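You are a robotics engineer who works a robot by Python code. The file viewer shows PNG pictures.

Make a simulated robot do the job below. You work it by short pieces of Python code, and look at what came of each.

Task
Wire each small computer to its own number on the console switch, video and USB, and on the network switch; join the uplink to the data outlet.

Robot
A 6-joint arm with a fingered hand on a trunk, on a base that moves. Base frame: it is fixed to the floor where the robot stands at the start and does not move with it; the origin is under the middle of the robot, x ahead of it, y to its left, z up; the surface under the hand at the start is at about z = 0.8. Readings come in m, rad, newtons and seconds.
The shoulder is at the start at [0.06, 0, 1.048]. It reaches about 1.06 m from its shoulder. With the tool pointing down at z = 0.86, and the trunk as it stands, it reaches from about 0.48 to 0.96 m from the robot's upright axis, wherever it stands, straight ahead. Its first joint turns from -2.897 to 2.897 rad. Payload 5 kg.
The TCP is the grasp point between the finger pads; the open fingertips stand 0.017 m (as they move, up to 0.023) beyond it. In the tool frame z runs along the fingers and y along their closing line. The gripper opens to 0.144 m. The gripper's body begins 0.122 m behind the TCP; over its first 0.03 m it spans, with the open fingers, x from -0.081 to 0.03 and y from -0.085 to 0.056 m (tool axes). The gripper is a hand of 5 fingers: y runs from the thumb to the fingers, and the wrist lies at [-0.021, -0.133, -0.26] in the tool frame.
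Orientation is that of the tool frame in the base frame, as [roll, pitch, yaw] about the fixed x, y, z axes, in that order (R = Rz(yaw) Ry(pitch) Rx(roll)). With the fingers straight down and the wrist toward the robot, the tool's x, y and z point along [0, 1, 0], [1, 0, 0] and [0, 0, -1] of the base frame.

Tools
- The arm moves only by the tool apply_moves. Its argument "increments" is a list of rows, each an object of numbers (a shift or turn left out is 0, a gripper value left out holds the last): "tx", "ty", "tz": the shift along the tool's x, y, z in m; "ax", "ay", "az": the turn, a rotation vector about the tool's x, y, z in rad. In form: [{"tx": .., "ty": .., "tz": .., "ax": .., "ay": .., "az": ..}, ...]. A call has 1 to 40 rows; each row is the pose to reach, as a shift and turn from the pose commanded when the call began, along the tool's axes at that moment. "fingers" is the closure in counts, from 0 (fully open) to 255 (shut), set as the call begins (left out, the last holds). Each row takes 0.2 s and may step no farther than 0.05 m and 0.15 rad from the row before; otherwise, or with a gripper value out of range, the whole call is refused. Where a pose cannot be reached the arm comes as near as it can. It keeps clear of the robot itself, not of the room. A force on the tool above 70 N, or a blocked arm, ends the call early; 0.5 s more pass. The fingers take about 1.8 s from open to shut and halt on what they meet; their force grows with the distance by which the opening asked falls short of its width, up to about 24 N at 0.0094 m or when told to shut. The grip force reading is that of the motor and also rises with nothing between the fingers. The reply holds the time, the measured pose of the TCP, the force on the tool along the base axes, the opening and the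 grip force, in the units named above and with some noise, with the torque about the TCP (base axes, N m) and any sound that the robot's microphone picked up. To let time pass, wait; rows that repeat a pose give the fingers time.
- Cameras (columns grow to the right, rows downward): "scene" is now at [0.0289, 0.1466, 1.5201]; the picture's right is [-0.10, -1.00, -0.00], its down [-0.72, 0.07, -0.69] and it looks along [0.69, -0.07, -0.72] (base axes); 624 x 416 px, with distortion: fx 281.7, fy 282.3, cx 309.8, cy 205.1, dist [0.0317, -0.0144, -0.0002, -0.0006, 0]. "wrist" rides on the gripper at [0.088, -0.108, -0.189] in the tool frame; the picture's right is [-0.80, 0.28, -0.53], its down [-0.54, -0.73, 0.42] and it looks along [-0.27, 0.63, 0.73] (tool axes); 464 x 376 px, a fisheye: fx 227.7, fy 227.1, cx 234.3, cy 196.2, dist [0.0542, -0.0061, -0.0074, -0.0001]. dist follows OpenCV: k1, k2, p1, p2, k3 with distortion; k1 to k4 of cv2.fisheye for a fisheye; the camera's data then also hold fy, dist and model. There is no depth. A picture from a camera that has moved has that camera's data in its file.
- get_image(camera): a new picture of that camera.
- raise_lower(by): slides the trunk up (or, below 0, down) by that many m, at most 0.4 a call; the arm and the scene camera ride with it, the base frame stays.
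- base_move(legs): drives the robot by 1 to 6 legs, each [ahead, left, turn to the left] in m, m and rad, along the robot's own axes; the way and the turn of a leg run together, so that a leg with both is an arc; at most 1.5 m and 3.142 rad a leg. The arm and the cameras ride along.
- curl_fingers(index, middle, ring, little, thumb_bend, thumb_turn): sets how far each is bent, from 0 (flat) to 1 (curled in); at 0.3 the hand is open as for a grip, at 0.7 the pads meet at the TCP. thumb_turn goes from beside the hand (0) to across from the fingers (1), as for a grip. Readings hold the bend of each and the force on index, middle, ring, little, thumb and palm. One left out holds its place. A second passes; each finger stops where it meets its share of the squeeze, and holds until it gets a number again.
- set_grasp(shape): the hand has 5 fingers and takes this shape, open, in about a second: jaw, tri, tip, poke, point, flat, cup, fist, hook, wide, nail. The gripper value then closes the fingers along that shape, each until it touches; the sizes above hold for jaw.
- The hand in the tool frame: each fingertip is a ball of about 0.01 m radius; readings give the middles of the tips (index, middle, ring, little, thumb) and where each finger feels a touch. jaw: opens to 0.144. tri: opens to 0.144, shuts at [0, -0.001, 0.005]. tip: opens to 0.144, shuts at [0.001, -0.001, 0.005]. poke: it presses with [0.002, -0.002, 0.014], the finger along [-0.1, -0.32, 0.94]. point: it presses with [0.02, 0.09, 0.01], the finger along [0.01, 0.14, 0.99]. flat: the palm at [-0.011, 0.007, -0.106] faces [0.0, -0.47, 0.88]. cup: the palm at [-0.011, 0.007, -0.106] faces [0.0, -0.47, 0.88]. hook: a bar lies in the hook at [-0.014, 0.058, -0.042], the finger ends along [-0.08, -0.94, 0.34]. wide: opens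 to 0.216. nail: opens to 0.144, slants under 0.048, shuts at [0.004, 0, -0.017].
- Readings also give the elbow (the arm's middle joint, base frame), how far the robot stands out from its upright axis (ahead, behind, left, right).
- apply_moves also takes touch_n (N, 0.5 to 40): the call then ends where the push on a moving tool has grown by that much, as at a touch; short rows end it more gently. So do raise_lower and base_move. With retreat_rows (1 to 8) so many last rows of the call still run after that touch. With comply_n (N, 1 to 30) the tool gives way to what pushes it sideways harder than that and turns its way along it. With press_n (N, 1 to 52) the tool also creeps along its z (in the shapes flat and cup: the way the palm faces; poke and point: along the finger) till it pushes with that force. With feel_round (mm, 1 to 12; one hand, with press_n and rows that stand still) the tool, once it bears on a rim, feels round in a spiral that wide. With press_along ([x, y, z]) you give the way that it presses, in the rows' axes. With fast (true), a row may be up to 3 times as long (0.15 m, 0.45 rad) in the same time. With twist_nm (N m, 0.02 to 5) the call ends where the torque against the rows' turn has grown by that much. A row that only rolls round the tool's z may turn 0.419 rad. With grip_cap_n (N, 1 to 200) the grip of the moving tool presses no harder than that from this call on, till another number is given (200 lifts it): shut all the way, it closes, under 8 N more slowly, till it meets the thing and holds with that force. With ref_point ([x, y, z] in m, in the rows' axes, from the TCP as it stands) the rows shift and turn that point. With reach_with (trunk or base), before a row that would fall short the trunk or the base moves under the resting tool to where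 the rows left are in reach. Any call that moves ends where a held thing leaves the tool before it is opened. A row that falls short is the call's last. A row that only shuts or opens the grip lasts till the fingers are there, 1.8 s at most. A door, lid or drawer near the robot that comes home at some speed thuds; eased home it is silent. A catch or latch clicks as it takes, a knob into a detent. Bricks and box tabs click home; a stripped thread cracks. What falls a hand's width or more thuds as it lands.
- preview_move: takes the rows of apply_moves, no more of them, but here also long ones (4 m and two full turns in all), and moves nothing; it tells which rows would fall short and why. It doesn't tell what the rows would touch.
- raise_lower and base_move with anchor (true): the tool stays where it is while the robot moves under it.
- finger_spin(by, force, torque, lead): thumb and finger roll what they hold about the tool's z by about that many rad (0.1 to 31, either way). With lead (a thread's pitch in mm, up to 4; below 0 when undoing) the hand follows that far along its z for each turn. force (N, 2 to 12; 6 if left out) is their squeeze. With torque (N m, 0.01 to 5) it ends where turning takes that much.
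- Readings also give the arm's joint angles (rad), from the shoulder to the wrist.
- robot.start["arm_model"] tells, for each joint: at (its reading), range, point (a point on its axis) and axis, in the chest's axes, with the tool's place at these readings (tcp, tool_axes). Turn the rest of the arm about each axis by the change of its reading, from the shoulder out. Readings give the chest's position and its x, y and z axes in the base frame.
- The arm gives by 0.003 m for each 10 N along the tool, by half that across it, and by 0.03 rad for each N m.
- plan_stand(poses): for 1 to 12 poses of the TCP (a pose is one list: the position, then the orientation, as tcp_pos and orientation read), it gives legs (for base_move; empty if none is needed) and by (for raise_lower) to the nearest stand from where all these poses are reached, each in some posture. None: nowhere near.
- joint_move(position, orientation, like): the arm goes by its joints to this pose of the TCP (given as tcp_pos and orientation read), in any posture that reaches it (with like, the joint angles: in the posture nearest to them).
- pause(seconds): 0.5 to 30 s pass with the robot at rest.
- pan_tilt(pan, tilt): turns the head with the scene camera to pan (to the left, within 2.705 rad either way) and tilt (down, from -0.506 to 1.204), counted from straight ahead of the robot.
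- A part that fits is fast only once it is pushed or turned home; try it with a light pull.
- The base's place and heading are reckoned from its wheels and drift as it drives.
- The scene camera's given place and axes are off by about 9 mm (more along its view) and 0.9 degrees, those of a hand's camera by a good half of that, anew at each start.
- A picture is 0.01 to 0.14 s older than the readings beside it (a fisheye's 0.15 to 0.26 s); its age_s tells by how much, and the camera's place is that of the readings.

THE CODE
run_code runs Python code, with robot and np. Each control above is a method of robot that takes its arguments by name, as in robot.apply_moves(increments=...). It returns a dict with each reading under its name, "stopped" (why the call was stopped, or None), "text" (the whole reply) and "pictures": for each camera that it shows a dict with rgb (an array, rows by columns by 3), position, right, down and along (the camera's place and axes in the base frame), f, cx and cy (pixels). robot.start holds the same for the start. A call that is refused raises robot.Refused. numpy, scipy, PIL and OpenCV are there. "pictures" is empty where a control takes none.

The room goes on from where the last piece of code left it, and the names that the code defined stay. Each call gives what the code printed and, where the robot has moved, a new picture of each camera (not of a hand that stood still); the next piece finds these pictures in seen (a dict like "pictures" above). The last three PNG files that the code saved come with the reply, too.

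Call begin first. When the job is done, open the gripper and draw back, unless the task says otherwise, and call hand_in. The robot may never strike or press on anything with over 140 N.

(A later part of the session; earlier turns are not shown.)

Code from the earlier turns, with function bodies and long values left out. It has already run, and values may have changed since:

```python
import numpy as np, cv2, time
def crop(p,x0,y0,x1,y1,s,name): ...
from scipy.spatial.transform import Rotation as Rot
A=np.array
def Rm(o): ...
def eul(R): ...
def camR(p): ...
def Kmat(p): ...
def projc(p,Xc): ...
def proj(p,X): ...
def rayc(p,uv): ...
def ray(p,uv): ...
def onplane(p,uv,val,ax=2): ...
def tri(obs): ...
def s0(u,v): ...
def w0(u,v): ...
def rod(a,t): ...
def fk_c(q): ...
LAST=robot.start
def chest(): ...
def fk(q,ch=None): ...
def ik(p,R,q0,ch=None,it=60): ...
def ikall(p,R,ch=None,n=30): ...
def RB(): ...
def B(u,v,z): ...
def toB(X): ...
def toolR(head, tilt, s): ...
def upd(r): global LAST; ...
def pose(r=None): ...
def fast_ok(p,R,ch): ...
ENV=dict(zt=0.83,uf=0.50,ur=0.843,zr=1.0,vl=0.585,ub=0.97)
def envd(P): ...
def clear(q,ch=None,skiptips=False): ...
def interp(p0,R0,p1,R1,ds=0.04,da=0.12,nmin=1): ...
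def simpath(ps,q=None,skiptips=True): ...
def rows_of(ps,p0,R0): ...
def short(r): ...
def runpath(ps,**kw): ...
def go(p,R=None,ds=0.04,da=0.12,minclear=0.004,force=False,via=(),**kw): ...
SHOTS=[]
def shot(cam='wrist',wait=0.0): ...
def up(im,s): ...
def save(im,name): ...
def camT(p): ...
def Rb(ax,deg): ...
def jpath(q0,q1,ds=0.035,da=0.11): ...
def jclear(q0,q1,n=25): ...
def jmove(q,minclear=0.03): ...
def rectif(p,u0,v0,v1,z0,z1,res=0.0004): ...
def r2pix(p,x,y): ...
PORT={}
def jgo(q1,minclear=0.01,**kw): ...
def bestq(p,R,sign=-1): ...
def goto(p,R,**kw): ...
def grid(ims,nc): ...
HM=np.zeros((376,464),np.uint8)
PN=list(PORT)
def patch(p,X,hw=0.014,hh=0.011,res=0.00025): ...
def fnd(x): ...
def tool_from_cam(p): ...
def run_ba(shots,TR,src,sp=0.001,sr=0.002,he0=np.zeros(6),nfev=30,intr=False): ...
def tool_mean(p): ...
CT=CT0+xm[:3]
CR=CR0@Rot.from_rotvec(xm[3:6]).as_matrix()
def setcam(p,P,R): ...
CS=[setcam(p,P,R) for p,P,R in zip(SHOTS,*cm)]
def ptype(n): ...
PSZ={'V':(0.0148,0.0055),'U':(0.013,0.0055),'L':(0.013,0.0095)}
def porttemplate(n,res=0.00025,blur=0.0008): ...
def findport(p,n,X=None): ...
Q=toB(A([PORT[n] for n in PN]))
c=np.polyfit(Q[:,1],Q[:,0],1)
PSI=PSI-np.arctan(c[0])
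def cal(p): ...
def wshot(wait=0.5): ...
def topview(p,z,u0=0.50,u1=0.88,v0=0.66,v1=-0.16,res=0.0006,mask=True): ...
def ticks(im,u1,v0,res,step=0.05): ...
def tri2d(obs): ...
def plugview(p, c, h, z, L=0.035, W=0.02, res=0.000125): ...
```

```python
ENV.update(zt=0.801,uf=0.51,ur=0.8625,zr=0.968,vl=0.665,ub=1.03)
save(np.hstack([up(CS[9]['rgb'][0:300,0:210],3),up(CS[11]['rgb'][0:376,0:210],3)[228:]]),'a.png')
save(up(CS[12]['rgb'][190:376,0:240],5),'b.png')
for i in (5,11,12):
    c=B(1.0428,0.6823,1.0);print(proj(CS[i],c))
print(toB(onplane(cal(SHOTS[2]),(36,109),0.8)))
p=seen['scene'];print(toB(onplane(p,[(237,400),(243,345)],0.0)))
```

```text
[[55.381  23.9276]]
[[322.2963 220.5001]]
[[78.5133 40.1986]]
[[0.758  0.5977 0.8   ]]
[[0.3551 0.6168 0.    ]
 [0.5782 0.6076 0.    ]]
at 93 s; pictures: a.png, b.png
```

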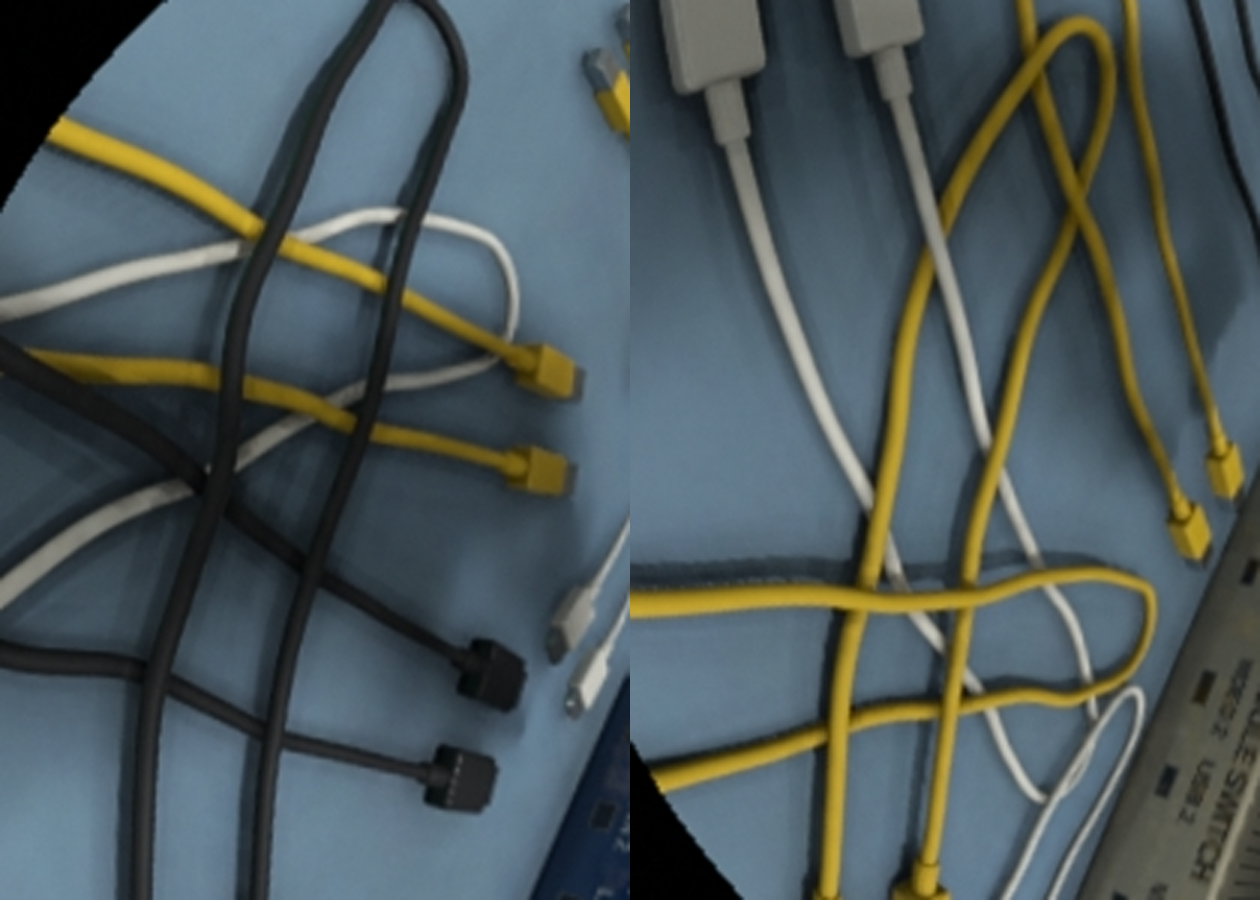

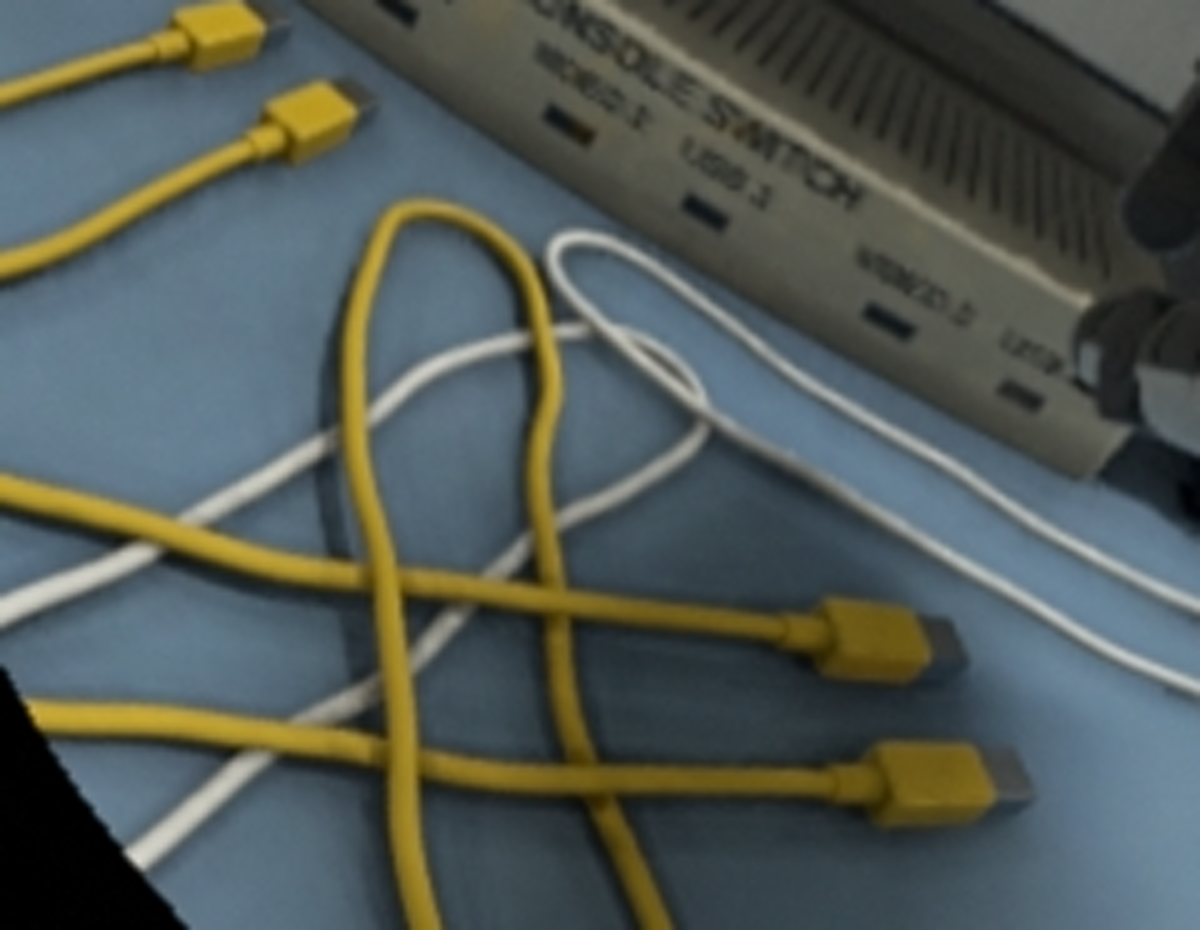

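```python
DIM={'V':A([23,19,10,8,14,4.5])*1e-3,'U':A([23.5,16.5,8.5,9,12,4.5])*1e-3,'L':A([23,14,12,13,11.7,8])*1e-3}
BOOT={'V':0.003,'U':0.0028,'L':0.003}
FIDX=[(0,1,3,2),(4,5,7,6),(0,1,5,4),(2,3,7,6),(0,2,6,4),(1,3,7,5)];FN=A([[-1,0,0],[1,0,0],[0,-1,0],[0,1,0],[0,0,-1],[0,0,1.]])
def boxv(x0,x1,w,h): return A([[x,y,z] for x in (x0,x1) for y in (-w/2,w/2) for z in (-h/2,h/2)])
ang=np.linspace(0,2*np.pi,10,endpoint=False)
def plugpolys(p,o,R,t,dim=None):
    d=DIM[t] if dim is None else dim;c=R.T@(p['position']-o);parts=[]
    for k,V in enumerate([boxv(-d[0],0,d[1],d[2]),boxv(0,d[3]-0.0003,d[4],d[5])]):
        uv=proj(p,o+V@R.T);parts.append([(1+k*6+f,uv[list(FIDX[f])]) for f in range(6) if FN[f]@(c-V[FIDX[f][0]])>0])
    V=A([[x,BOOT[t]*np.cos(a),BOOT[t]*np.sin(a)] for x in (-d[0]-0.010,-d[0]) for a in ang])
    bt=[(13,cv2.convexHull(proj(p,o+V@R.T).astype(np.float32))[:,0].astype(float))]
    if c[0]>0: return bt+parts[0]+parts[1]
    if c[0]>-d[0]: return bt+parts[1]+parts[0]
    return parts[1]+parts[0]+bt
SS=8
def rendlab(polys,box):
    x0,y0,x1,y1=box;L=np.zeros(((y1-y0)*SS,(x1-x0)*SS),np.uint8)
    for l,uv in polys:
        q=(uv-[x0,y0]+0.5)*SS-0.5
        c=q.mean(0);q=q-0.4*(q-c)/(np.linalg.norm(q-c,axis=1)[:,None]+1e-9)
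        cv2.fillConvexPoly(L,np.round(q*16).astype(np.int32),int(l),8,4)
    return L
def cover(L,labs,sig=0.6):
    H,W=L.shape[0]//SS,L.shape[1]//SS
    return np.stack([cv2.GaussianBlur(cv2.resize((L==l).astype(np.float32),(W,H),interpolation=cv2.INTER_AREA),(0,0),sig) for l in labs],-1)
def fitplug(views,t,posef,x0,sig,steps,iters=12,masks=None,band=3,verbose=False):
    # posef(x,k)->(o,R,dim); sig: prior sigmas about x0
    x=A(x0,float).copy();x0=x.copy();sig=A(sig,float);steps=A(steps,float)
    for it in range(iters):
        Js=[];rs=[];bl=1.2 if it<3 else 0.0
        for k,p in enumerate(views):
            o,R,d=posef(x,k);pol=plugpolys(p,o,R,t,d);al=np.vstack([u for l,u in pol])
            lo=np.maximum(np.floor(al.min(0)).astype(int)-9,0);hi=np.minimum(np.ceil(al.max(0)).astype(int)+9,p['rgb'].shape[1::-1]);box=(*lo,*hi)
            I=p['rgb'][lo[1]:hi[1],lo[0]:hi[0]].astype(np.float32)
            if bl: I=cv2.GaussianBlur(I,(0,0),bl)
            sg=np.hypot(0.65,bl)
            ok=np.ones(I.shape[:2],bool) if masks is None or masks[k] is None else masks[k][lo[1]:hi[1],lo[0]:hi[0]]==0
            labs=sorted({l for l,u in pol});C=cover(rendlab(pol,box),labs,sg);al=C.sum(-1);ins=(al>0.5).astype(np.uint8)
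            dist=cv2.distanceTransform(1-ins,cv2.DIST_L2,3);wb=((dist>1.3+bl)&ok).astype(np.float32)
            bg=cv2.GaussianBlur(I*wb[...,None],(0,0),1.8)/(cv2.GaussianBlur(wb,(0,0),1.8)[...,None]+1e-6)
            use=(dist<=band)&ok
            Y=(I-bg*(1-al)[...,None])[use];Cm=C[use]
            if use.sum()<30: continue
            mean=(I[(ins>0)&ok]).mean(0)
            col=np.linalg.solve(Cm.T@Cm+0.05*np.eye(len(labs)),Cm.T@Y+0.05*mean)
            def synth(xx):
                o,R,d=posef(xx,k);C=cover(rendlab(plugpolys(p,o,R,t,d),box),labs,sg);return (C@col+bg*(1-C.sum(-1))[...,None])[use]
            r=I[use]-(Cm@col+bg[use]*(1-al[use])[:,None]);n=np.linalg.norm(r,axis=1);s=max(np.median(n)*1.5,6);w=1/np.sqrt(1+(n/s/1.5)**2)/s/2.0
            J=[]
            for j in range(len(x)):
                e=np.zeros(len(x));e[j]=steps[j];J.append((((synth(x+e)-synth(x-e))/(2*steps[j]))*w[:,None]).ravel())
            Js.append(A(J).T);rs.append((r*w[:,None]).ravel())
        J=np.vstack(Js);r=np.concatenate(rs);H=J.T@J+np.diag(1/sig**2)
        dx=np.linalg.solve(H,J.T@r-(x-x0)/sig**2);x+=np.clip(1.3*dx,-4*steps,4*steps)
        if verbose:print(x)
    return x,np.sqrt(np.diag(np.linalg.inv(H)))
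def overlay(p,o,R,t,dim=None,half=26,s=8,gain=1.0,extra=()):
    pol=plugpolys(p,o,R,t,dim);c=np.round(proj(p,o-R[:,0]*0.007)[0]).astype(int)
    im=cv2.getRectSubPix(p['rgb'],(2*half+1,2*half+1),(float(c[0]),float(c[1])));im=np.clip(up(im,s).astype(float)*gain,0,255).astype(np.uint8)
    f=lambda uv:np.round(((uv-c+half+0.5)*s-0.5)*16).astype(np.int32)
    for l,uv in pol:
        if l<13: cv2.polylines(im,[f(uv)],True,(255,0,0) if l<7 else (0,255,0),1,cv2.LINE_AA,4)
    for P in extra: cv2.polylines(im,[f(proj(p,P))],True,(255,0,255),1,cv2.LINE_AA,4)
    return im
def plugR(h,pitch=0,roll=0): return RB()@Rot.from_euler('ZYX',[h,-pitch,roll],degrees=True).as_matrix()
def flatpose(u,v,h,t,zt=None):
    R=plugR(h);return B(u,v,(zt or ENV['zt'])+DIM[t][2]/2)+R[:,0]*DIM[t][0]/2,R
ims=[]
for t,(u,v,h),vs in [('U',(0.578,0.365,168),(2,11)),('L',(0.60,0.265,212),(1,2,10)),('L',(0.69,0.135,42),(0,1,10)),('V',(0.73,-0.062,-55),(0,9,19,7)),('V',(0.703,-0.085,-55),(0,9,19,7))]:
    def pf(x,k):
        R=plugR(x[3]);return B(*x[:3])+R[:,0]*0.0115,R,x[4:10]
    x,s=fitplug([CS[i] for i in vs],t,pf,np.r_[u,v,0.806,h,DIM[t]],[.005,.005,.005,10]+[.002]*6,[.0003]*3+[1.5]+[.0004]*6,iters=20,masks=[HM]*4)
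    print(t,x[:4],x[4:]*1000,'bottom',x[2]-x[6]/2)
    ims+=[overlay(CS[i],*pf(x,0)[:2],t,x[4:],half=34,s=5) for i in (list(vs)+[vs[0]]*2)[:4]]
save(grid(ims,4),'a.png')
```

```text
U [  0.5786   0.3645   0.8055 163.3701] [22.5876 15.8992  4.8222  9.509  12.0341  5.1895] bottom 0.8030520832848257
L [  0.5981   0.2655   0.8072 215.3852] [23.2139 13.3327  8.2306 12.7197 12.0897  6.3191] bottom 0.8030806957758351
L [ 0.689   0.1343  0.8066 46.8706] [23.3402 13.3917  7.3338 11.7885 12.0306  5.9655] bottom 0.8029113363668241
V [  0.7281  -0.0635   0.8056 -55.1726] [22.2733 18.9713  9.6571  7.9999 14.1784  5.2266] bottom 0.8007900869260353
V [  0.702   -0.0847   0.8063 -57.465 ] [22.2161 18.1859 10.0496  8.4149 14.1546  4.5691] bottom 0.8012972887958962
at 93 s; pictures: a.png
```

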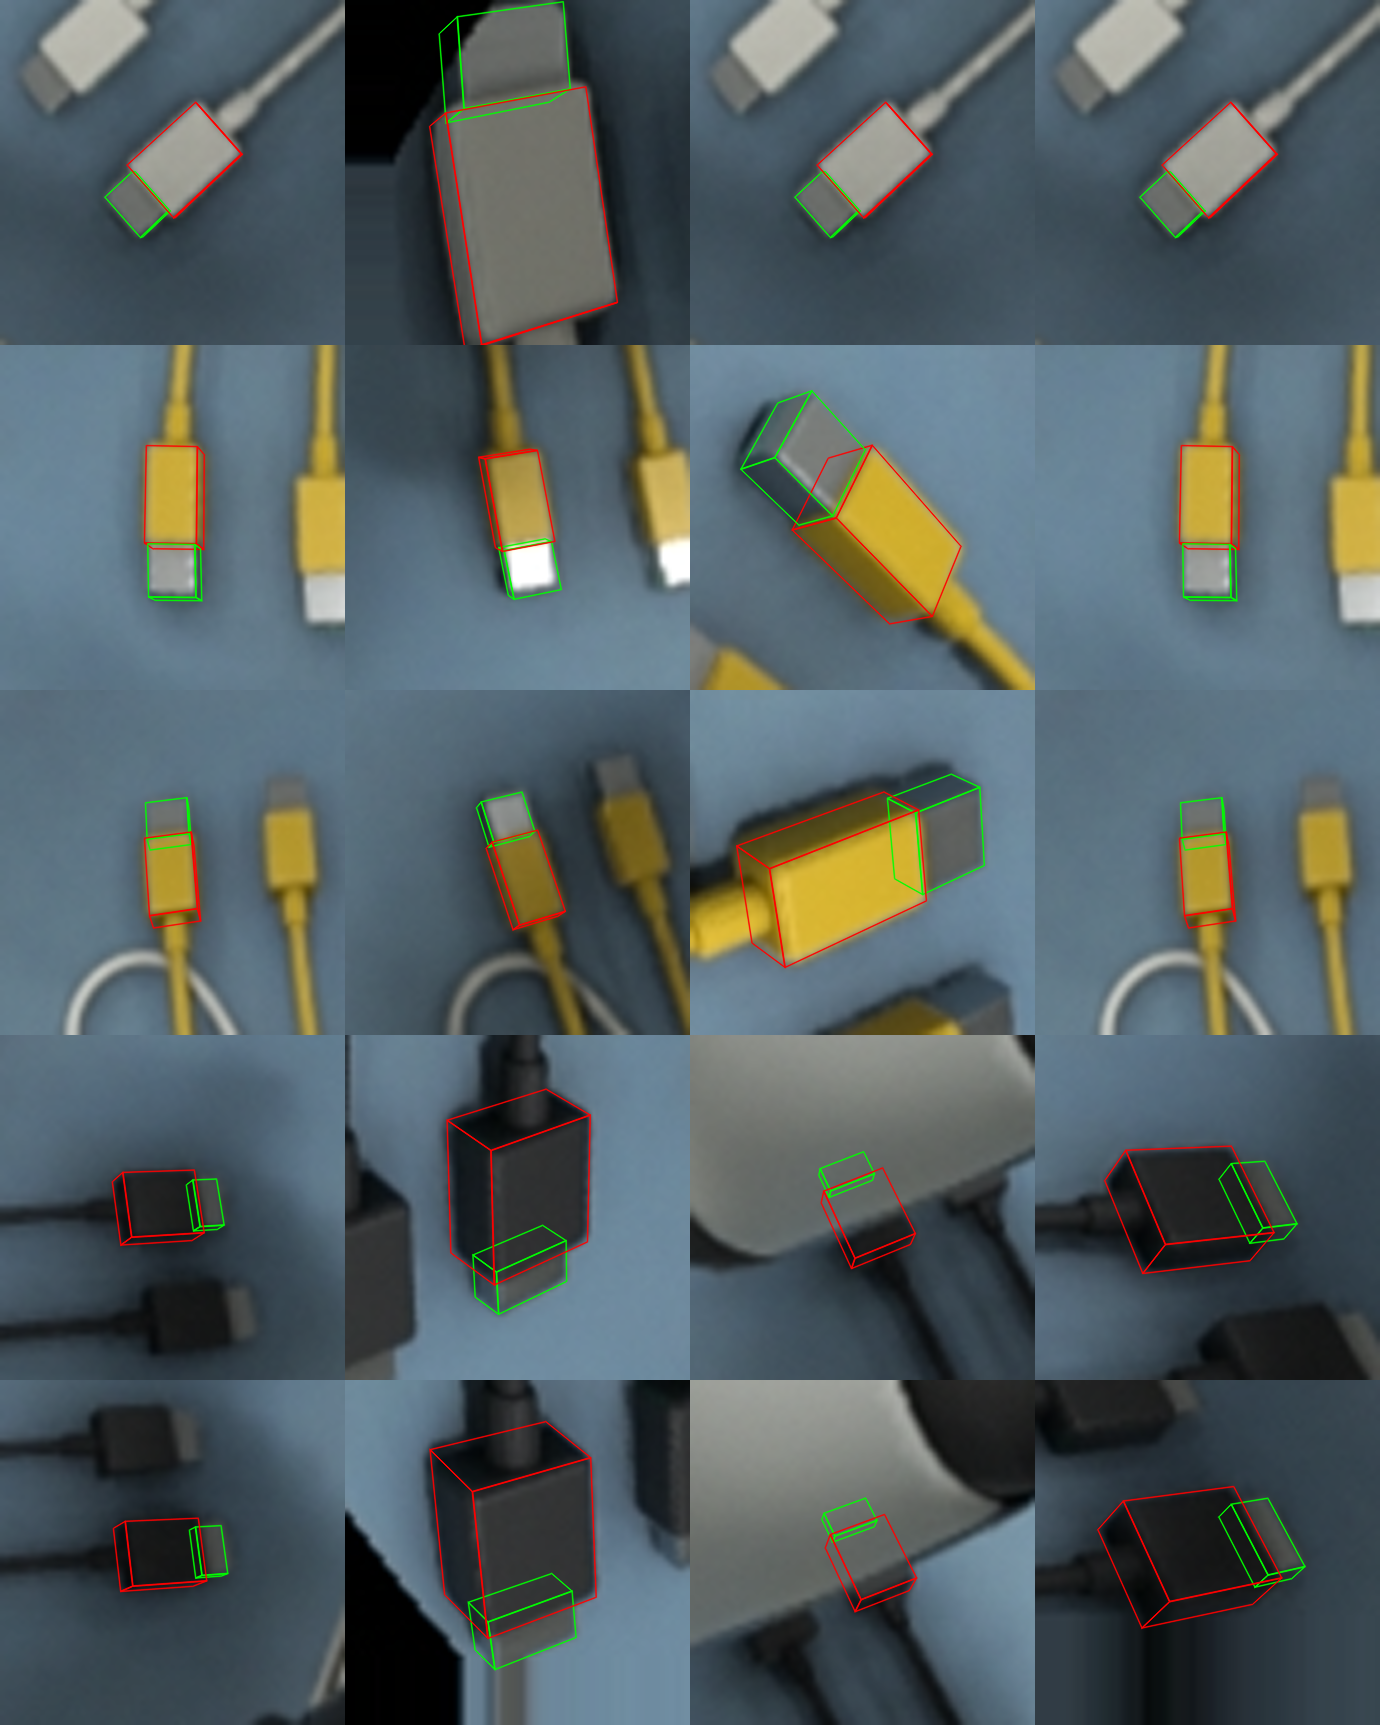

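```python
DIM={'V':A([22.3,18.6,10,8.3,14,4.6])*1e-3,'U':A([22.6,16,7,9.5,12,4.6])*1e-3,'L':A([23.2,13.4,10,12.4,11.8,7.5])*1e-3}
ZC={'V':0.8057,'U':0.8045,'L':0.8060};ENV['zt']=0.8003
def cnt(w): return int(round(255*(1-w/0.144)))
BALL=A([0,0,0.005])
def grasp_pose(u,v,h,tilt=30,s=1,back=0.002,dz=0.0):
    R=toolR(h,tilt,s);return B(u,v,ENV['zt']+0.010+dz)-plugR(h)[:,0]*back-R@BALL,R
def settle(p,R,tol=0.0008,n=2,**kw):
    for i in range(n):
        pp,RR=pose()
        if np.linalg.norm(pp-p)<tol and np.linalg.norm(Rot.from_matrix(RR.T@R).as_rotvec())<0.006: break
        go(p,R,force=True,**kw)
    return LAST
def fing(c,n=2,**kw): return upd(robot.apply_moves(increments=[{}]*n,fingers=int(c),**kw))
def rel(d,n=1,**kw):
    # shift in bench axes from the commanded pose
    p0,R0=pose();t=R0.T@(RB()@A(d,float))
    return upd(robot.apply_moves(increments=[dict(tx=float(t[0]*k/n),ty=float(t[1]*k/n),tz=float(t[2]*k/n)) for k in range(1,n+1)],**kw))
p,R=grasp_pose(0.7281,-0.0635,-55.2,dz=0.018)
r=goto(p+A([0,0,0.06]),R,fingers=cnt(0.024));print(short(r),r['joint angles'])
r=go(p,R);settle(p,R);print(short(LAST),LAST['fingertips'])
w=wshot()
def pf(x,k):
    R=plugR(x[2]);return B(x[0],x[1],ZC['V'])+R[:,0]*0.0112,R,None
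o,Rp,_=pf([0.7281,-0.0635,-55.2],0)
save(overlay(w,o,Rp,'V',half=60,s=7,gain=1.5),'a.png')
```

```text
B[ 0.7245 -0.0596  0.8925] F[ 0.1 -0.1  0.9] w0.0237 ff0.1 st=None  [0.063, 0.564, 0.0, 1.663, 2.836, -1.599, 0.361]
B[ 0.7271 -0.0605  0.8321] F[-0.5 -0.   0.8] w0.0237 ff0.0 st=None  [[0.0008, 0.0213, 0.0038], [-0.012, -0.0058, -0.0663], [-0.0344, -0.0096, -0.0785], [-0.051, -0.0118, -0.0865], [0.0001, -0.0239, 0.0035]]
at 98 s; pictures: scene, wrist, a.png
```

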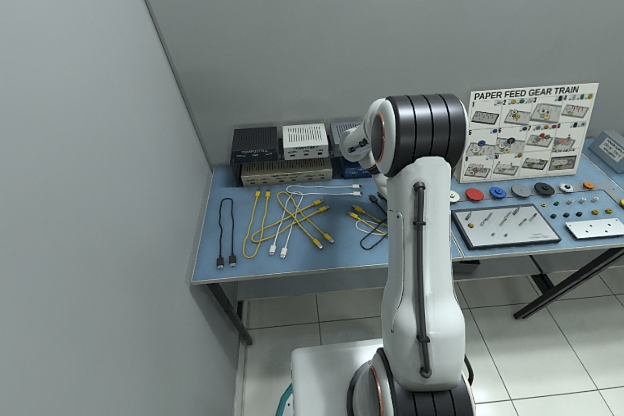

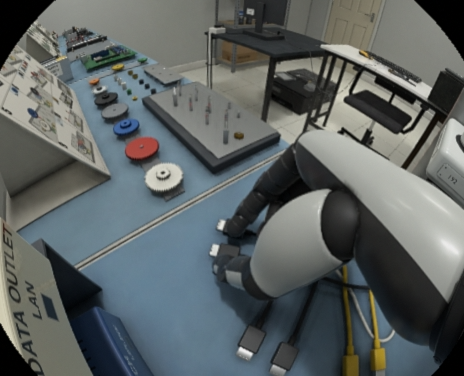

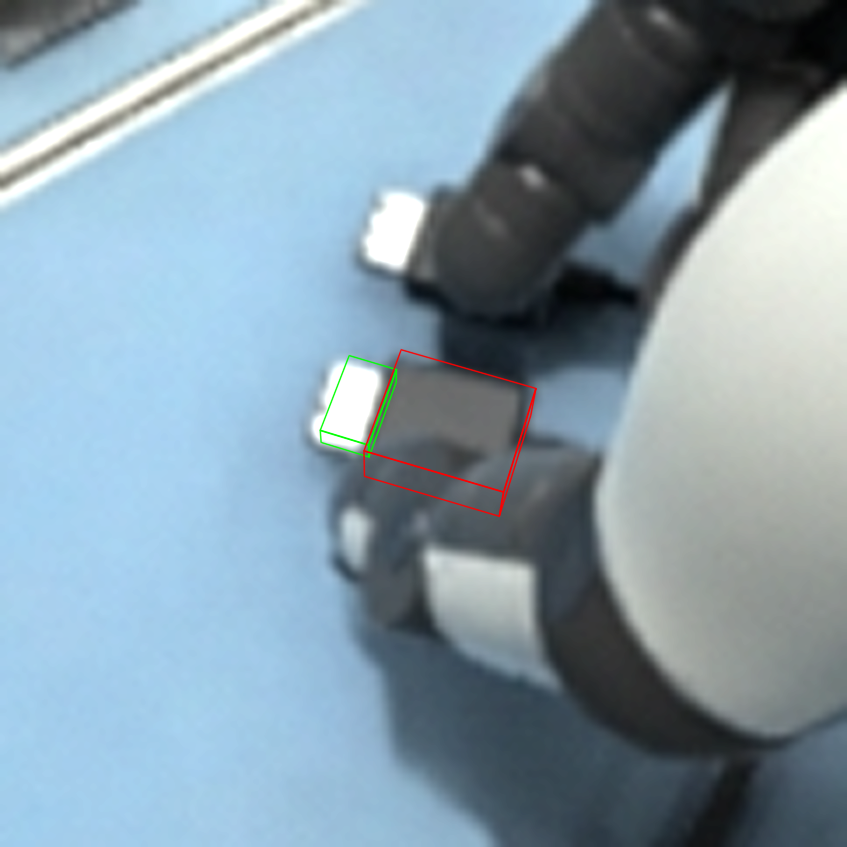

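```python
r=rel([0,0,-0.021],n=14,touch_n=3);print(r['text'])
w=wshot();print(short(LAST))
save(overlay(w,o,Rp,'V',half=45,s=7,gain=1.5),'a.png')
```

```text
time: 100.4
tcp_pos: [0.6833, -0.2516, 0.8241]
orientation: [-3.138, -0.522, -1.238]
force: [1.1, 0.3, -0.3]
torque: [0.01, -0.02, 0.0]
width: 0.0228
finger_force: 0.0
shape: tip
bend: [0.62, 0.93, 0.95, 0.96, 0.64, 1.0]
finger forces: [0.1, 0.0, 0.0, 0.0, 0.0, 0.0]
fingertips: [[-0.0003, 0.0222, 0.0054], [-0.012, -0.0058, -0.0663], [-0.0344, -0.0096, -0.0785], [-0.051, -0.0118, -0.0865], [0.0001, -0.0239, 0.0035]]
joint angles: [0.068, 0.672, 0.0, 1.674, 2.766, -1.478, 0.4]
elbow: [0.4528, 0.032, 1.2987]
joints allow a turn about the tool's z of: [0.0, -2.967]
trunk travel left (down, up): [-0.457, 0.133]
robot x, y, heading: [0.1599, 0.1248, -0.253]
stands out: [0.706, 0.319, 0.319, 0.319]
chest position: [0.1601, 0.1257, 1.0466]
chest axes: [[0.9682, -0.25, -0.0013], [0.25, 0.9682, -0.0002], [0.0013, -0.0002, 1.0]]
head pan, tilt: [-0.101, 0.85]
stopped in row 8: the force on the tool changed by as much as was asked; the commanded pose now lies on the row's line, as far along as the tool got
B[ 0.7257 -0.0603  0.824 ] F[-0.7 -0.4 -0.2] w0.0217 ff0.0 st=None
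at 101 s; pictures: scene, wrist, a.png
```

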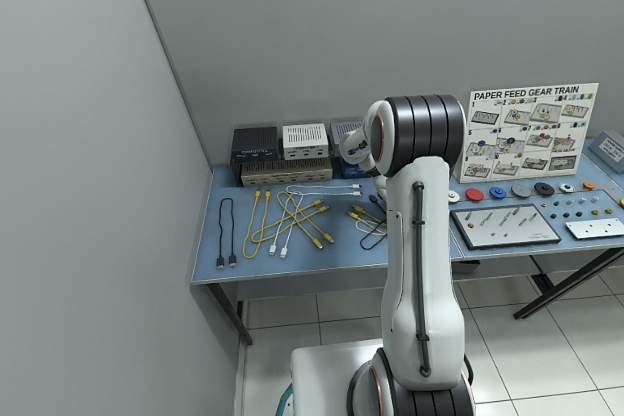

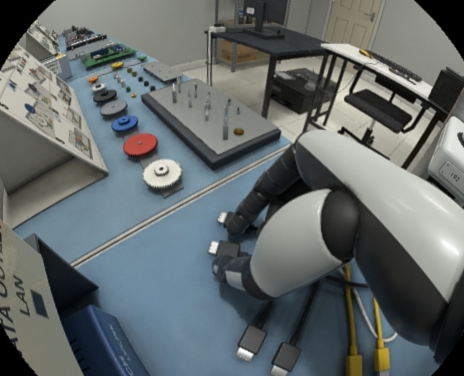

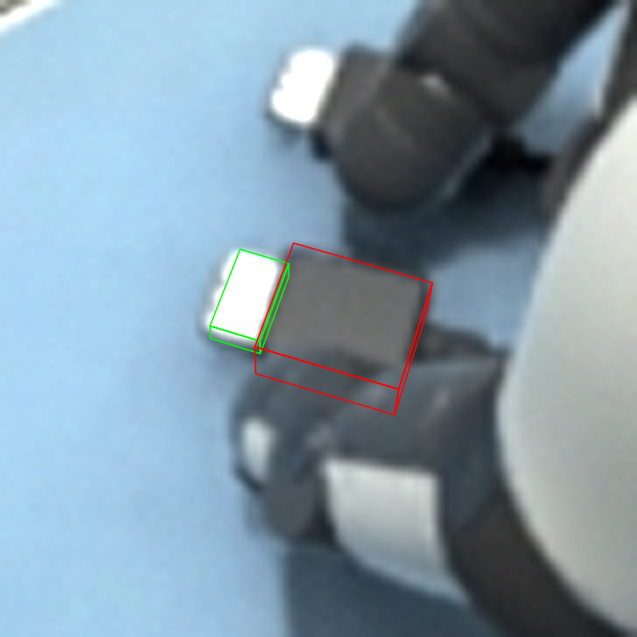

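```python
r=rel([0,0,-0.0015],n=2);print(short(r),r['finger forces'])
r=fing(cnt(0.05),n=4);print(short(r),r['finger forces'],r['fingertips'][0],r['fingertips'][4])
r=rel([0,0,0.005],n=1)
w=wshot();print(short(LAST))
save(overlay(w,o,Rp,'V',half=45,s=7,gain=1.5),'a.png')
```

```text
B[ 0.7263 -0.0603  0.8233] F[-0.2 -0.1  1. ] w0.0217 ff0.0 st=None  [0.1, 0.0, 0.1, 0.0, 0.1, 0.0]
B[ 0.7264 -0.0602  0.8233] F[-0.2  0.1 -1. ] w0.0480 ff0.0 st=None  [0.2, 0.1, 0.0, 0.0, 0.0, 0.0] [0.0003, 0.0348, 0.0056] [-0.0006, -0.0359, 0.0056]
B[ 0.7258 -0.0602  0.8284] F[-0.3  0.4  1.3] w0.0480 ff0.1 st=None
at 104 s; pictures: scene, wrist, a.png
```

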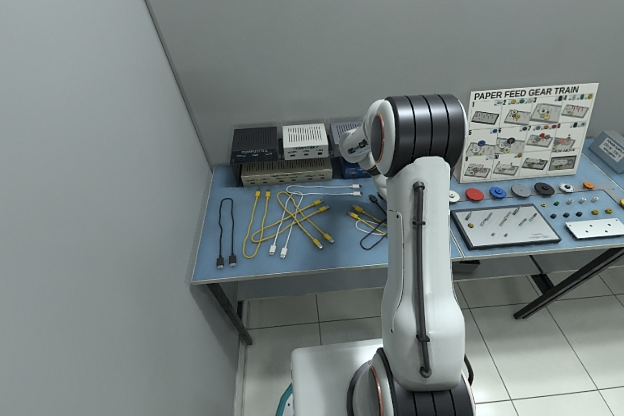

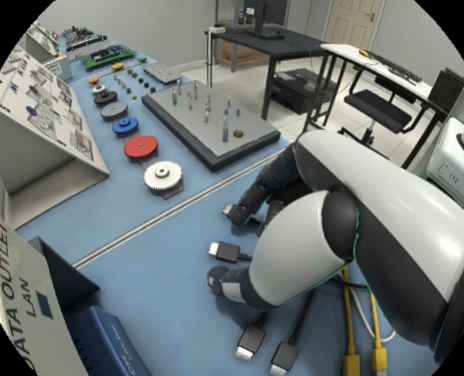

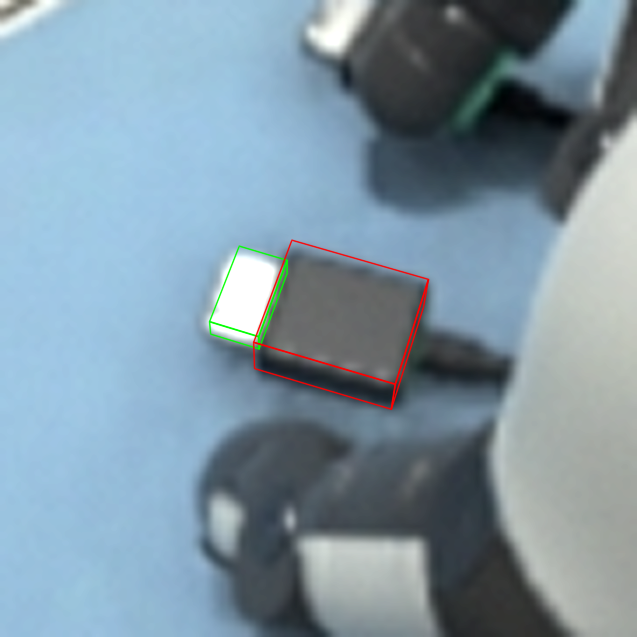

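```python
r=fing(cnt(0.026),n=3)
r=rel([0,0,-0.018],n=12,touch_n=2.5);print(short(r),r['finger forces'],r['fingertips'][0],r['fingertips'][4])
w1=wshot();print(short(LAST))
r=fing(255,n=5);print(short(r),r['finger forces'],r['fingertips'][0],r['fingertips'][4]);print(r['text'][-600:])
w2=wshot()
save(np.hstack([overlay(w,o,Rp,'V',half=35,s=8,gain=1.5) for w in (w1,w2)]),'a.png')
```

```text
B[ 0.7254 -0.0613  0.8186] F[-0.5 -0.2 -0.3] w0.0253 ff0.1 st=stopped in row 9: the force on the tool changed by as much as was asked; the commanded pose now lies on the row's line, as far along as the tool got  [0.0, 0.0, 0.0, 0.1, 0.1, 0.1] [0.001, 0.022, 0.0056] [0.0, -0.0238, 0.0035]
B[ 0.7255 -0.0614  0.8186] F[-0.3  0.  -0.9] w0.0253 ff0.0 st=None 
B[ 0.7263 -0.0603  0.8215] F[-0.8  2.6  5.6] w0.0097 ff24.3 st=None  [14.7, 0.0, 0.0, 0.0, 20.6, 0.1] [0.0054, 0.0065, 0.0022] [0.0028, -0.0107, 0.0021]
-0.0362, -0.0071, -0.0922], [-0.0524, -0.007, -0.0985], [0.0028, -0.0107, 0.0021]]
touch: [[-0.0001, 0.0046, 0.0109], -, -, -, [-0.0006, -0.0108, 0.0102]]
joint angles: [0.066, 0.679, 0.0, 1.676, 2.761, -1.47, 0.405]
elbow: [0.4596, 0.0313, 1.2979]
joints allow a turn about the tool's z of: [0.175, -2.967]
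trunk travel left (down, up): [-0.457, 0.133]
robot x, y, heading: [0.1598, 0.1248, -0.253]
stands out: [0.705, 0.319, 0.319, 0.319]
chest position: [0.1598, 0.126, 1.0466]
chest axes: [[0.9683, -0.2499, -0.001], [0.2499, 0.9683, -0.0004], [0.001, 0.0001, 1.0]]
head pan, tilt: [-0.101, 0.85]
at 112 s; pictures: scene, wrist, a.png
```

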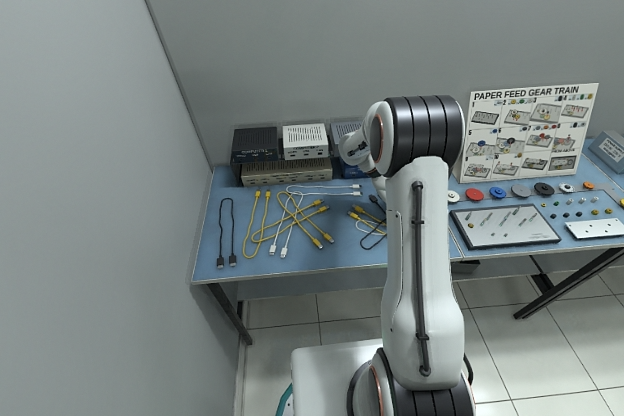

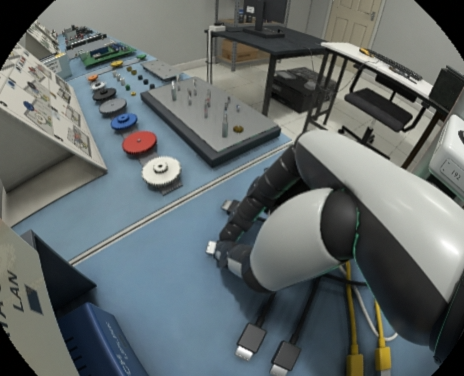

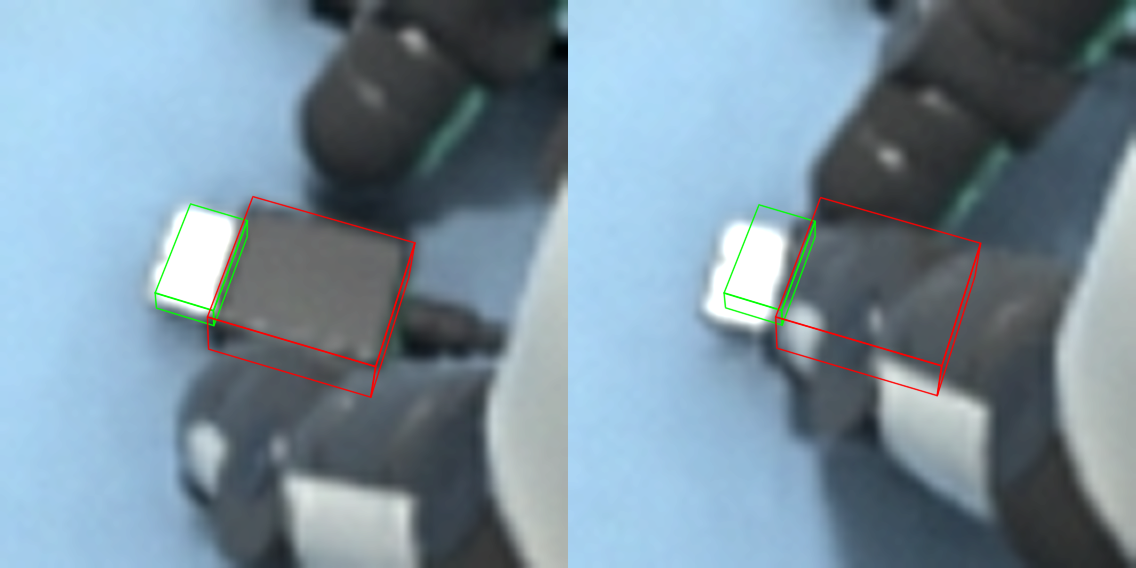

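```python
r=fing(cnt(0.026),n=5);print(short(r))
r=rel([0,0,0.03],n=2)
p,R=grasp_pose(0.78,-0.07,-30,dz=0.03)
r=go(p,R)
r=go(p-A([0,0,0.021]),R);print(short(r))
def still(n=4,**kw): return upd(robot.apply_moves(increments=[{}]*n,**kw))
for i in range(14):
    rel([0,0,-0.001]);r=still(4);print(short(r),r['finger forces'],r['touch'] if 'touch' in r else '',round(fk(r['joint angles'])[0][2],4))
    if r['force'][2]>6:break
print(r['text'])
w=wshot();print(toB(w['tp']))
r=rel([0,0,0.02],n=2)
```

```text
B[ 0.7261 -0.0601  0.8217] F[-0.3 -0.4  0.6] w0.0255 ff0.1 st=None 
B[ 0.7776 -0.0685  0.8248] F[0.2 0.5 0. ] w0.0255 ff0.1 st=None 
B[ 0.7775 -0.0673  0.8235] F[-0.2 -0.1 -0.4] w0.0255 ff0.0 st=None  [0.0, 0.1, 0.0, 0.0, 0.0, 0.0]  0.8226
B[ 0.7785 -0.0681  0.8232] F[-0.4  0.3 -0.6] w0.0255 ff0.1 st=None  [0.0, 0.0, 0.1, 0.0, 0.0, 0.0]  0.8209
B[ 0.7779 -0.068   0.8209] F[ 0.2 -0.5  1.2] w0.0255 ff0.0 st=None  [0.1, 0.1, 0.0, 0.0, 0.0, 0.0]  0.8212
B[ 0.7786 -0.0698  0.8209] F[-0.1  0.2  0.2] w0.0255 ff0.1 st=None  [0.0, 0.0, 0.0, 0.1, 0.0, 0.0]  0.8201
B[ 0.7768 -0.0683  0.8192] F[ 0.5 -0.4 -1. ] w0.0255 ff0.0 st=None  [0.0, 0.0, 0.0, 0.0, 0.0, 0.1]  0.8178
B[ 0.7763 -0.0696  0.8189] F[-0.8 -0.4  1.4] w0.0246 ff0.0 st=None  [0.1, 0.0, 0.0, 0.0, 1.4, 0.0] [None, None, None, None, [-0.0084, -0.026, 0.0174]] 0.8177
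B[ 0.7765 -0.0692  0.8194] F[-0.3 -1.5  3.5] w0.0266 ff0.2 st=None  [0.1, 0.0, 0.0, 0.0, 3.2, 0.1] [None, None, None, None, [-0.008, -0.0264, 0.0157]] 0.8175
B[ 0.7758 -0.0694  0.8165] F[-1.1 -1.6  4.8] w0.0248 ff0.0 st=None  [0.0, 0.0, 0.1, 0.0, 4.6, 0.0] [None, None, None, None, [-0.0074, -0.0247, 0.0172]] 0.8173
B[ 0.7773 -0.0695  0.8177] F[-1.4 -3.5  7.6] w0.0270 ff0.0 st=None  [0.1, 0.0, 0.0, 0.0, 7.2, 0.0] [None, None, None, None, [-0.0077, -0.026, 0.0164]] 0.8179
time: 130.3
tcp_pos: [0.7306, -0.2743, 0.8177]
orientation: [-3.135, -0.533, -0.797]
force: [-2.3, -3.0, 7.6]
mean force: [-1.97, -1.99, 6.89]
torque: [0.08, -0.09, 0.01]
width: 0.027
finger_force: 0.0
shape: tip
bend: [0.63, 0.93, 0.95, 0.96, 0.63, 1.0]
finger forces: [0.1, 0.0, 0.0, 0.0, 7.2, 0.0]
fingertips: [[0.001, 0.0231, 0.0064], [-0.0133, -0.0063, -0.0671], [-0.035, -0.0099, -0.0785], [-0.0514, -0.0123, -0.0882], [0.0013, -0.0235, 0.0043]]
touch: [-, -, -, -, [-0.0077, -0.026, 0.0164]]
joint angles: [0.101, 0.609, 0.0, 1.813, 2.344, -1.094, 0.133]
elbow: [0.4361, 0.0266, 1.3162]
joints allow a turn about the tool's z of: [0.524, -4.887]
trunk travel left (down, up): [-0.457, 0.133]
robot x, y, heading: [0.1599, 0.1248, -0.253]
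stands out: [0.708, 0.319, 0.319, 0.319]
chest position: [0.1596, 0.1257, 1.0467]
chest axes: [[0.9682, -0.25, -0.0008], [0.25, 0.9682, 0.0], [0.0008, -0.0002, 1.0]]
head pan, tilt: [-0.101, 0.85]
[ 0.7766 -0.07    0.818 ]
at 132 s; pictures: scene, wrist
```

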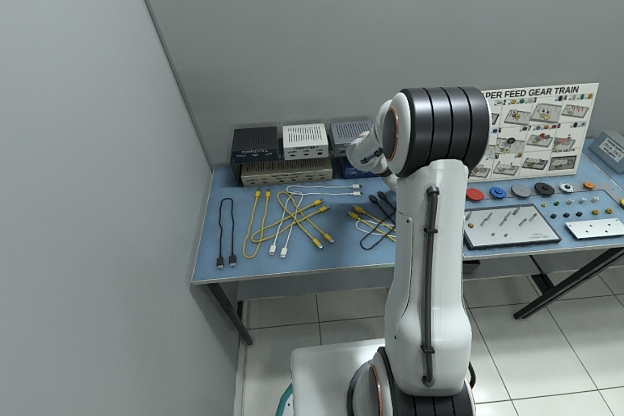

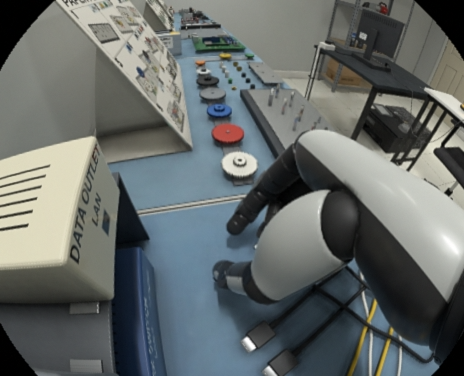

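```python
hp=seen['scene']['position'];print(toB(hp))
best=[]
for el in (0,20,35):
  for az in (0,-20,-40):
    d=RB()@A([np.cos(np.radians(el))*np.cos(np.radians(az)),np.cos(np.radians(el))*np.sin(np.radians(az)),-np.sin(np.radians(el))])
    for roll in range(0,360,30):
        x=-d;z0=np.cross(x,[0,0,1.]);z0/=np.linalg.norm(z0);z=rod(x,np.radians(roll))@z0;R=np.stack([x,np.cross(z,x),z],1)
        pp=hp+d*0.26
        for q in ikall(pp,R,n=6):
            if q[5]<0 and abs(q[0])<1.3 and clear(q)[0]>0.08: best.append((np.abs(q-A(LAST['joint angles'])).sum(),el,az,roll,np.round(q,2)))
best.sort(key=lambda b:b[0])
for b in best[:12]:print(b)
```

```text
[0.1449 0.3121 1.5163]
(np.float64(7.305936983939806), 0, 0, 330, array([ 0.07, -0.56,  0.  ,  2.46,  0.51, -2.43,  2.41]))
(np.float64(8.05619035050186), 0, -20, 330, array([ 0.53, -0.73,  0.  ,  2.56,  0.49, -2.39,  2.52]))
(np.float64(8.192332777625767), 0, 0, 0, array([ 0.45, -0.52,  0.  ,  2.16,  0.14, -2.56,  2.82]))
(np.float64(9.066293123556065), 20, 0, 0, array([ 0.57, -0.69,  0.  ,  2.47,  0.  , -2.53,  2.99]))
at 132 s; pictures: none, as the robot has not moved
```

```python
def tinfo(r=None):
    r=r or LAST;t=r.get('touch') or [None]*5;f=r['fingertips']
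    return 'ff%s tipI%s tipT%s touchI%s touchT%s'%(r['finger forces'],f[0],f[4],t[0],t[4])
r=rel([0,0,0.02],n=2)
r=upd(robot.set_grasp(shape='nail'));r=fing(cnt(0.028),n=8);print(short(r),tinfo())
for tilt in (0,25):
    R=toolR(-15,tilt,1);p=B(0.775,-0.07,0.83)-R@A([0.0035,0,-0.017])
    go(p,R,force=True)
    r=rel([0,0,-0.024],n=12,touch_n=2.5);print(short(r)[:60],tinfo())
    r=still(6,press_n=4,press_along=(R.T@A([0,0,-1.])).tolist());print(short(r),tinfo())
    w=wshot();save(up(w['rgb'][150:330,170:350],4),'t%d.png'%tilt)
    r=rel([0,0,0.02],n=2)
```

```text
B[ 0.7764 -0.068   0.8569] F[ 0.9 -0.4  0.1] w0.0273 ff0.2 st=None  ff[0.0, 0.0, 0.0, 0.1, 0.0, 0.1] tipI[0.0032, 0.0235, -0.0166] tipT[0.0029, -0.026, -0.0178] touchINone touchTNone
B[ 0.7724 -0.07    0.7951] F[ 0.8 -0.9  2. ] w0.0275 ff0.1 s ff[1.4, 0.0, 0.0, 0.1, 0.0, 0.0] tipI[0.0032, 0.0235, -0.0166] tipT[0.0029, -0.026, -0.0178] touchI[0.0076, 0.0203, -0.0054] touchTNone
B[ 0.7724 -0.0699  0.7947] F[ 0.2 -0.5  4.3] w0.0291 ff0.1 st=None  ff[4.7, 0.0, 0.0, 0.0, 0.0, 0.0] tipI[0.0032, 0.0235, -0.0166] tipT[0.0029, -0.026, -0.0178] touchI[0.0082, 0.0189, -0.0058] touchTNone
B[ 0.7799 -0.0705  0.7951] F[-0.1 -0.   0.4] w0.0288 ff0.0 s ff[1.0, 0.1, 0.1, 0.0, 0.0, 0.0] tipI[0.003, 0.0248, -0.0161] tipT[0.0029, -0.026, -0.0178] touchI[-0.0036, 0.0181, -0.0066] touchTNone
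B[ 0.7798 -0.0707  0.7947] F[-0.3 -0.8  3.5] w0.0291 ff0.2 st=None  ff[2.5, 0.0, 0.1, 0.0, 0.3, 0.0] tipI[0.0033, 0.0237, -0.0161] tipT[0.0029, -0.026, -0.0178] touchI[-0.0029, 0.0167, -0.0069] touchTNone
at 150 s; pictures: scene, wrist, t0.png, t25.png
```

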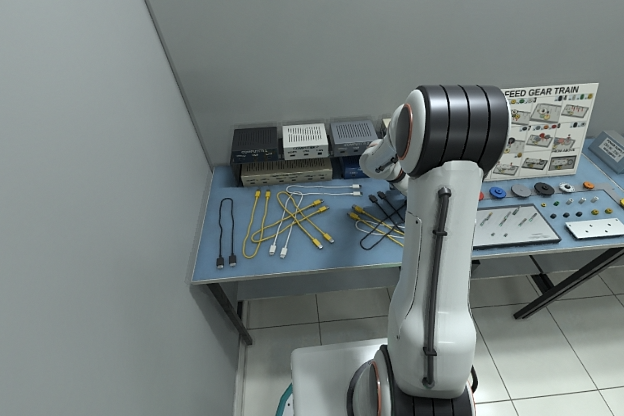

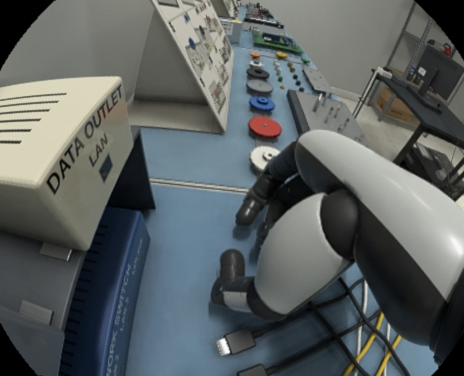

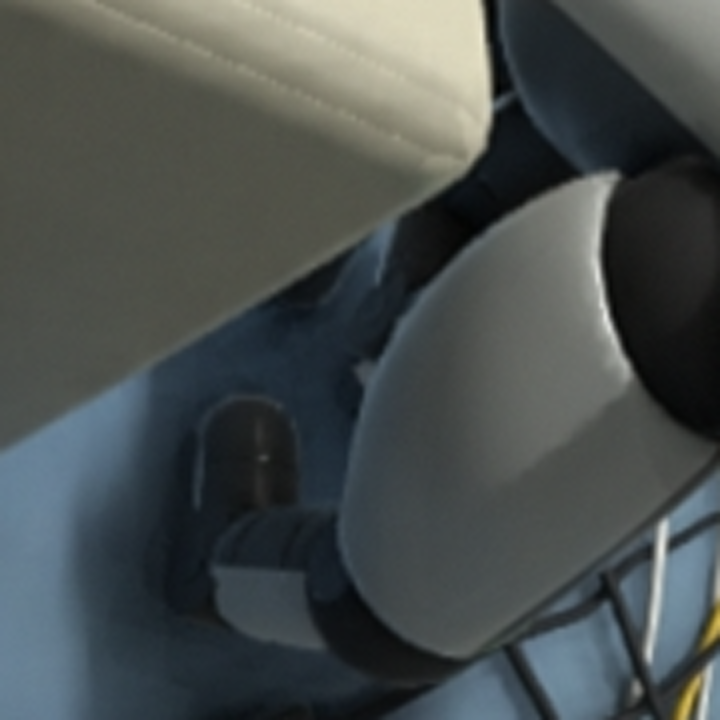

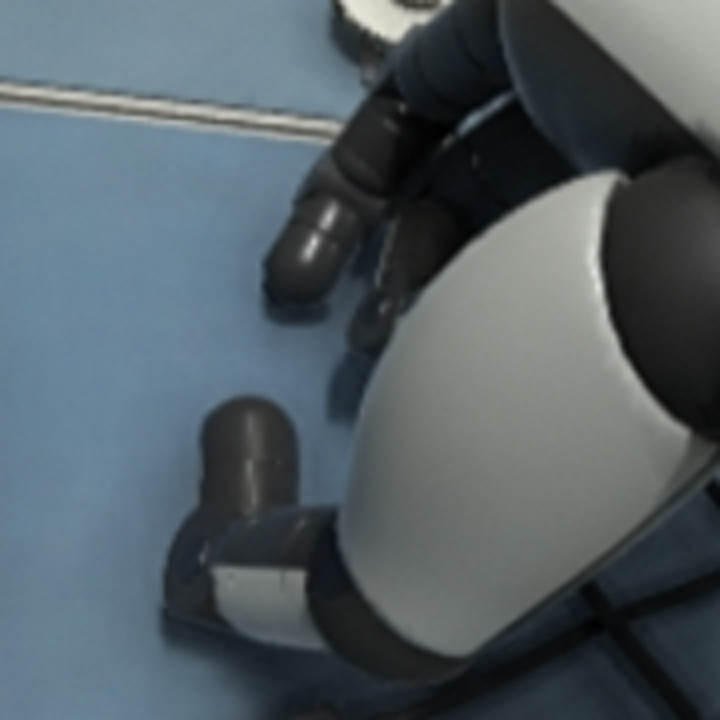

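```python
def fitflat(views,t,u,v,h,masks=None,iters=10,z=None):
    def pf(x,k):
        R=plugR(x[2]);return B(x[0],x[1],z or ZC[t])+R[:,0]*DIM[t][0]/2,R,None
    x,s=fitplug(views,t,pf,[u,v,h],[.005,.005,15],[.0004,.0004,2],iters=iters,masks=masks);return x,pf(x,0)[:2]
NB=A([0.0035,0,-0.017])
def npose(u,v,h,tilt,zc,back=0.002,s=1):
    R=toolR(h,tilt,s);return B(u,v,zc)-plugR(h)[:,0]*back-R@NB,R
def downv(): return (pose()[1].T@A([0,0,-1.])).tolist()
rel([0,0,0.02],n=1)
p,R=npose(0.7281,-0.0635,-55,25,0.832)
go(p+A([0,0,0.02]),R,fingers=cnt(0.032));go(p,R);w=wshot()
x,(o,Rp)=fitflat([w],'V',0.7285,-0.0645,-58);print(x,LAST['joint angles'])
save(overlay(w,o,Rp,'V',half=45,s=7,gain=1.5),'a.png')
```

```text
[  0.7302  -0.0619 -56.1371] [0.101, 0.703, 0.0, 1.614, 2.833, -1.492, 0.29]
at 154 s; pictures: scene, wrist, a.png
```

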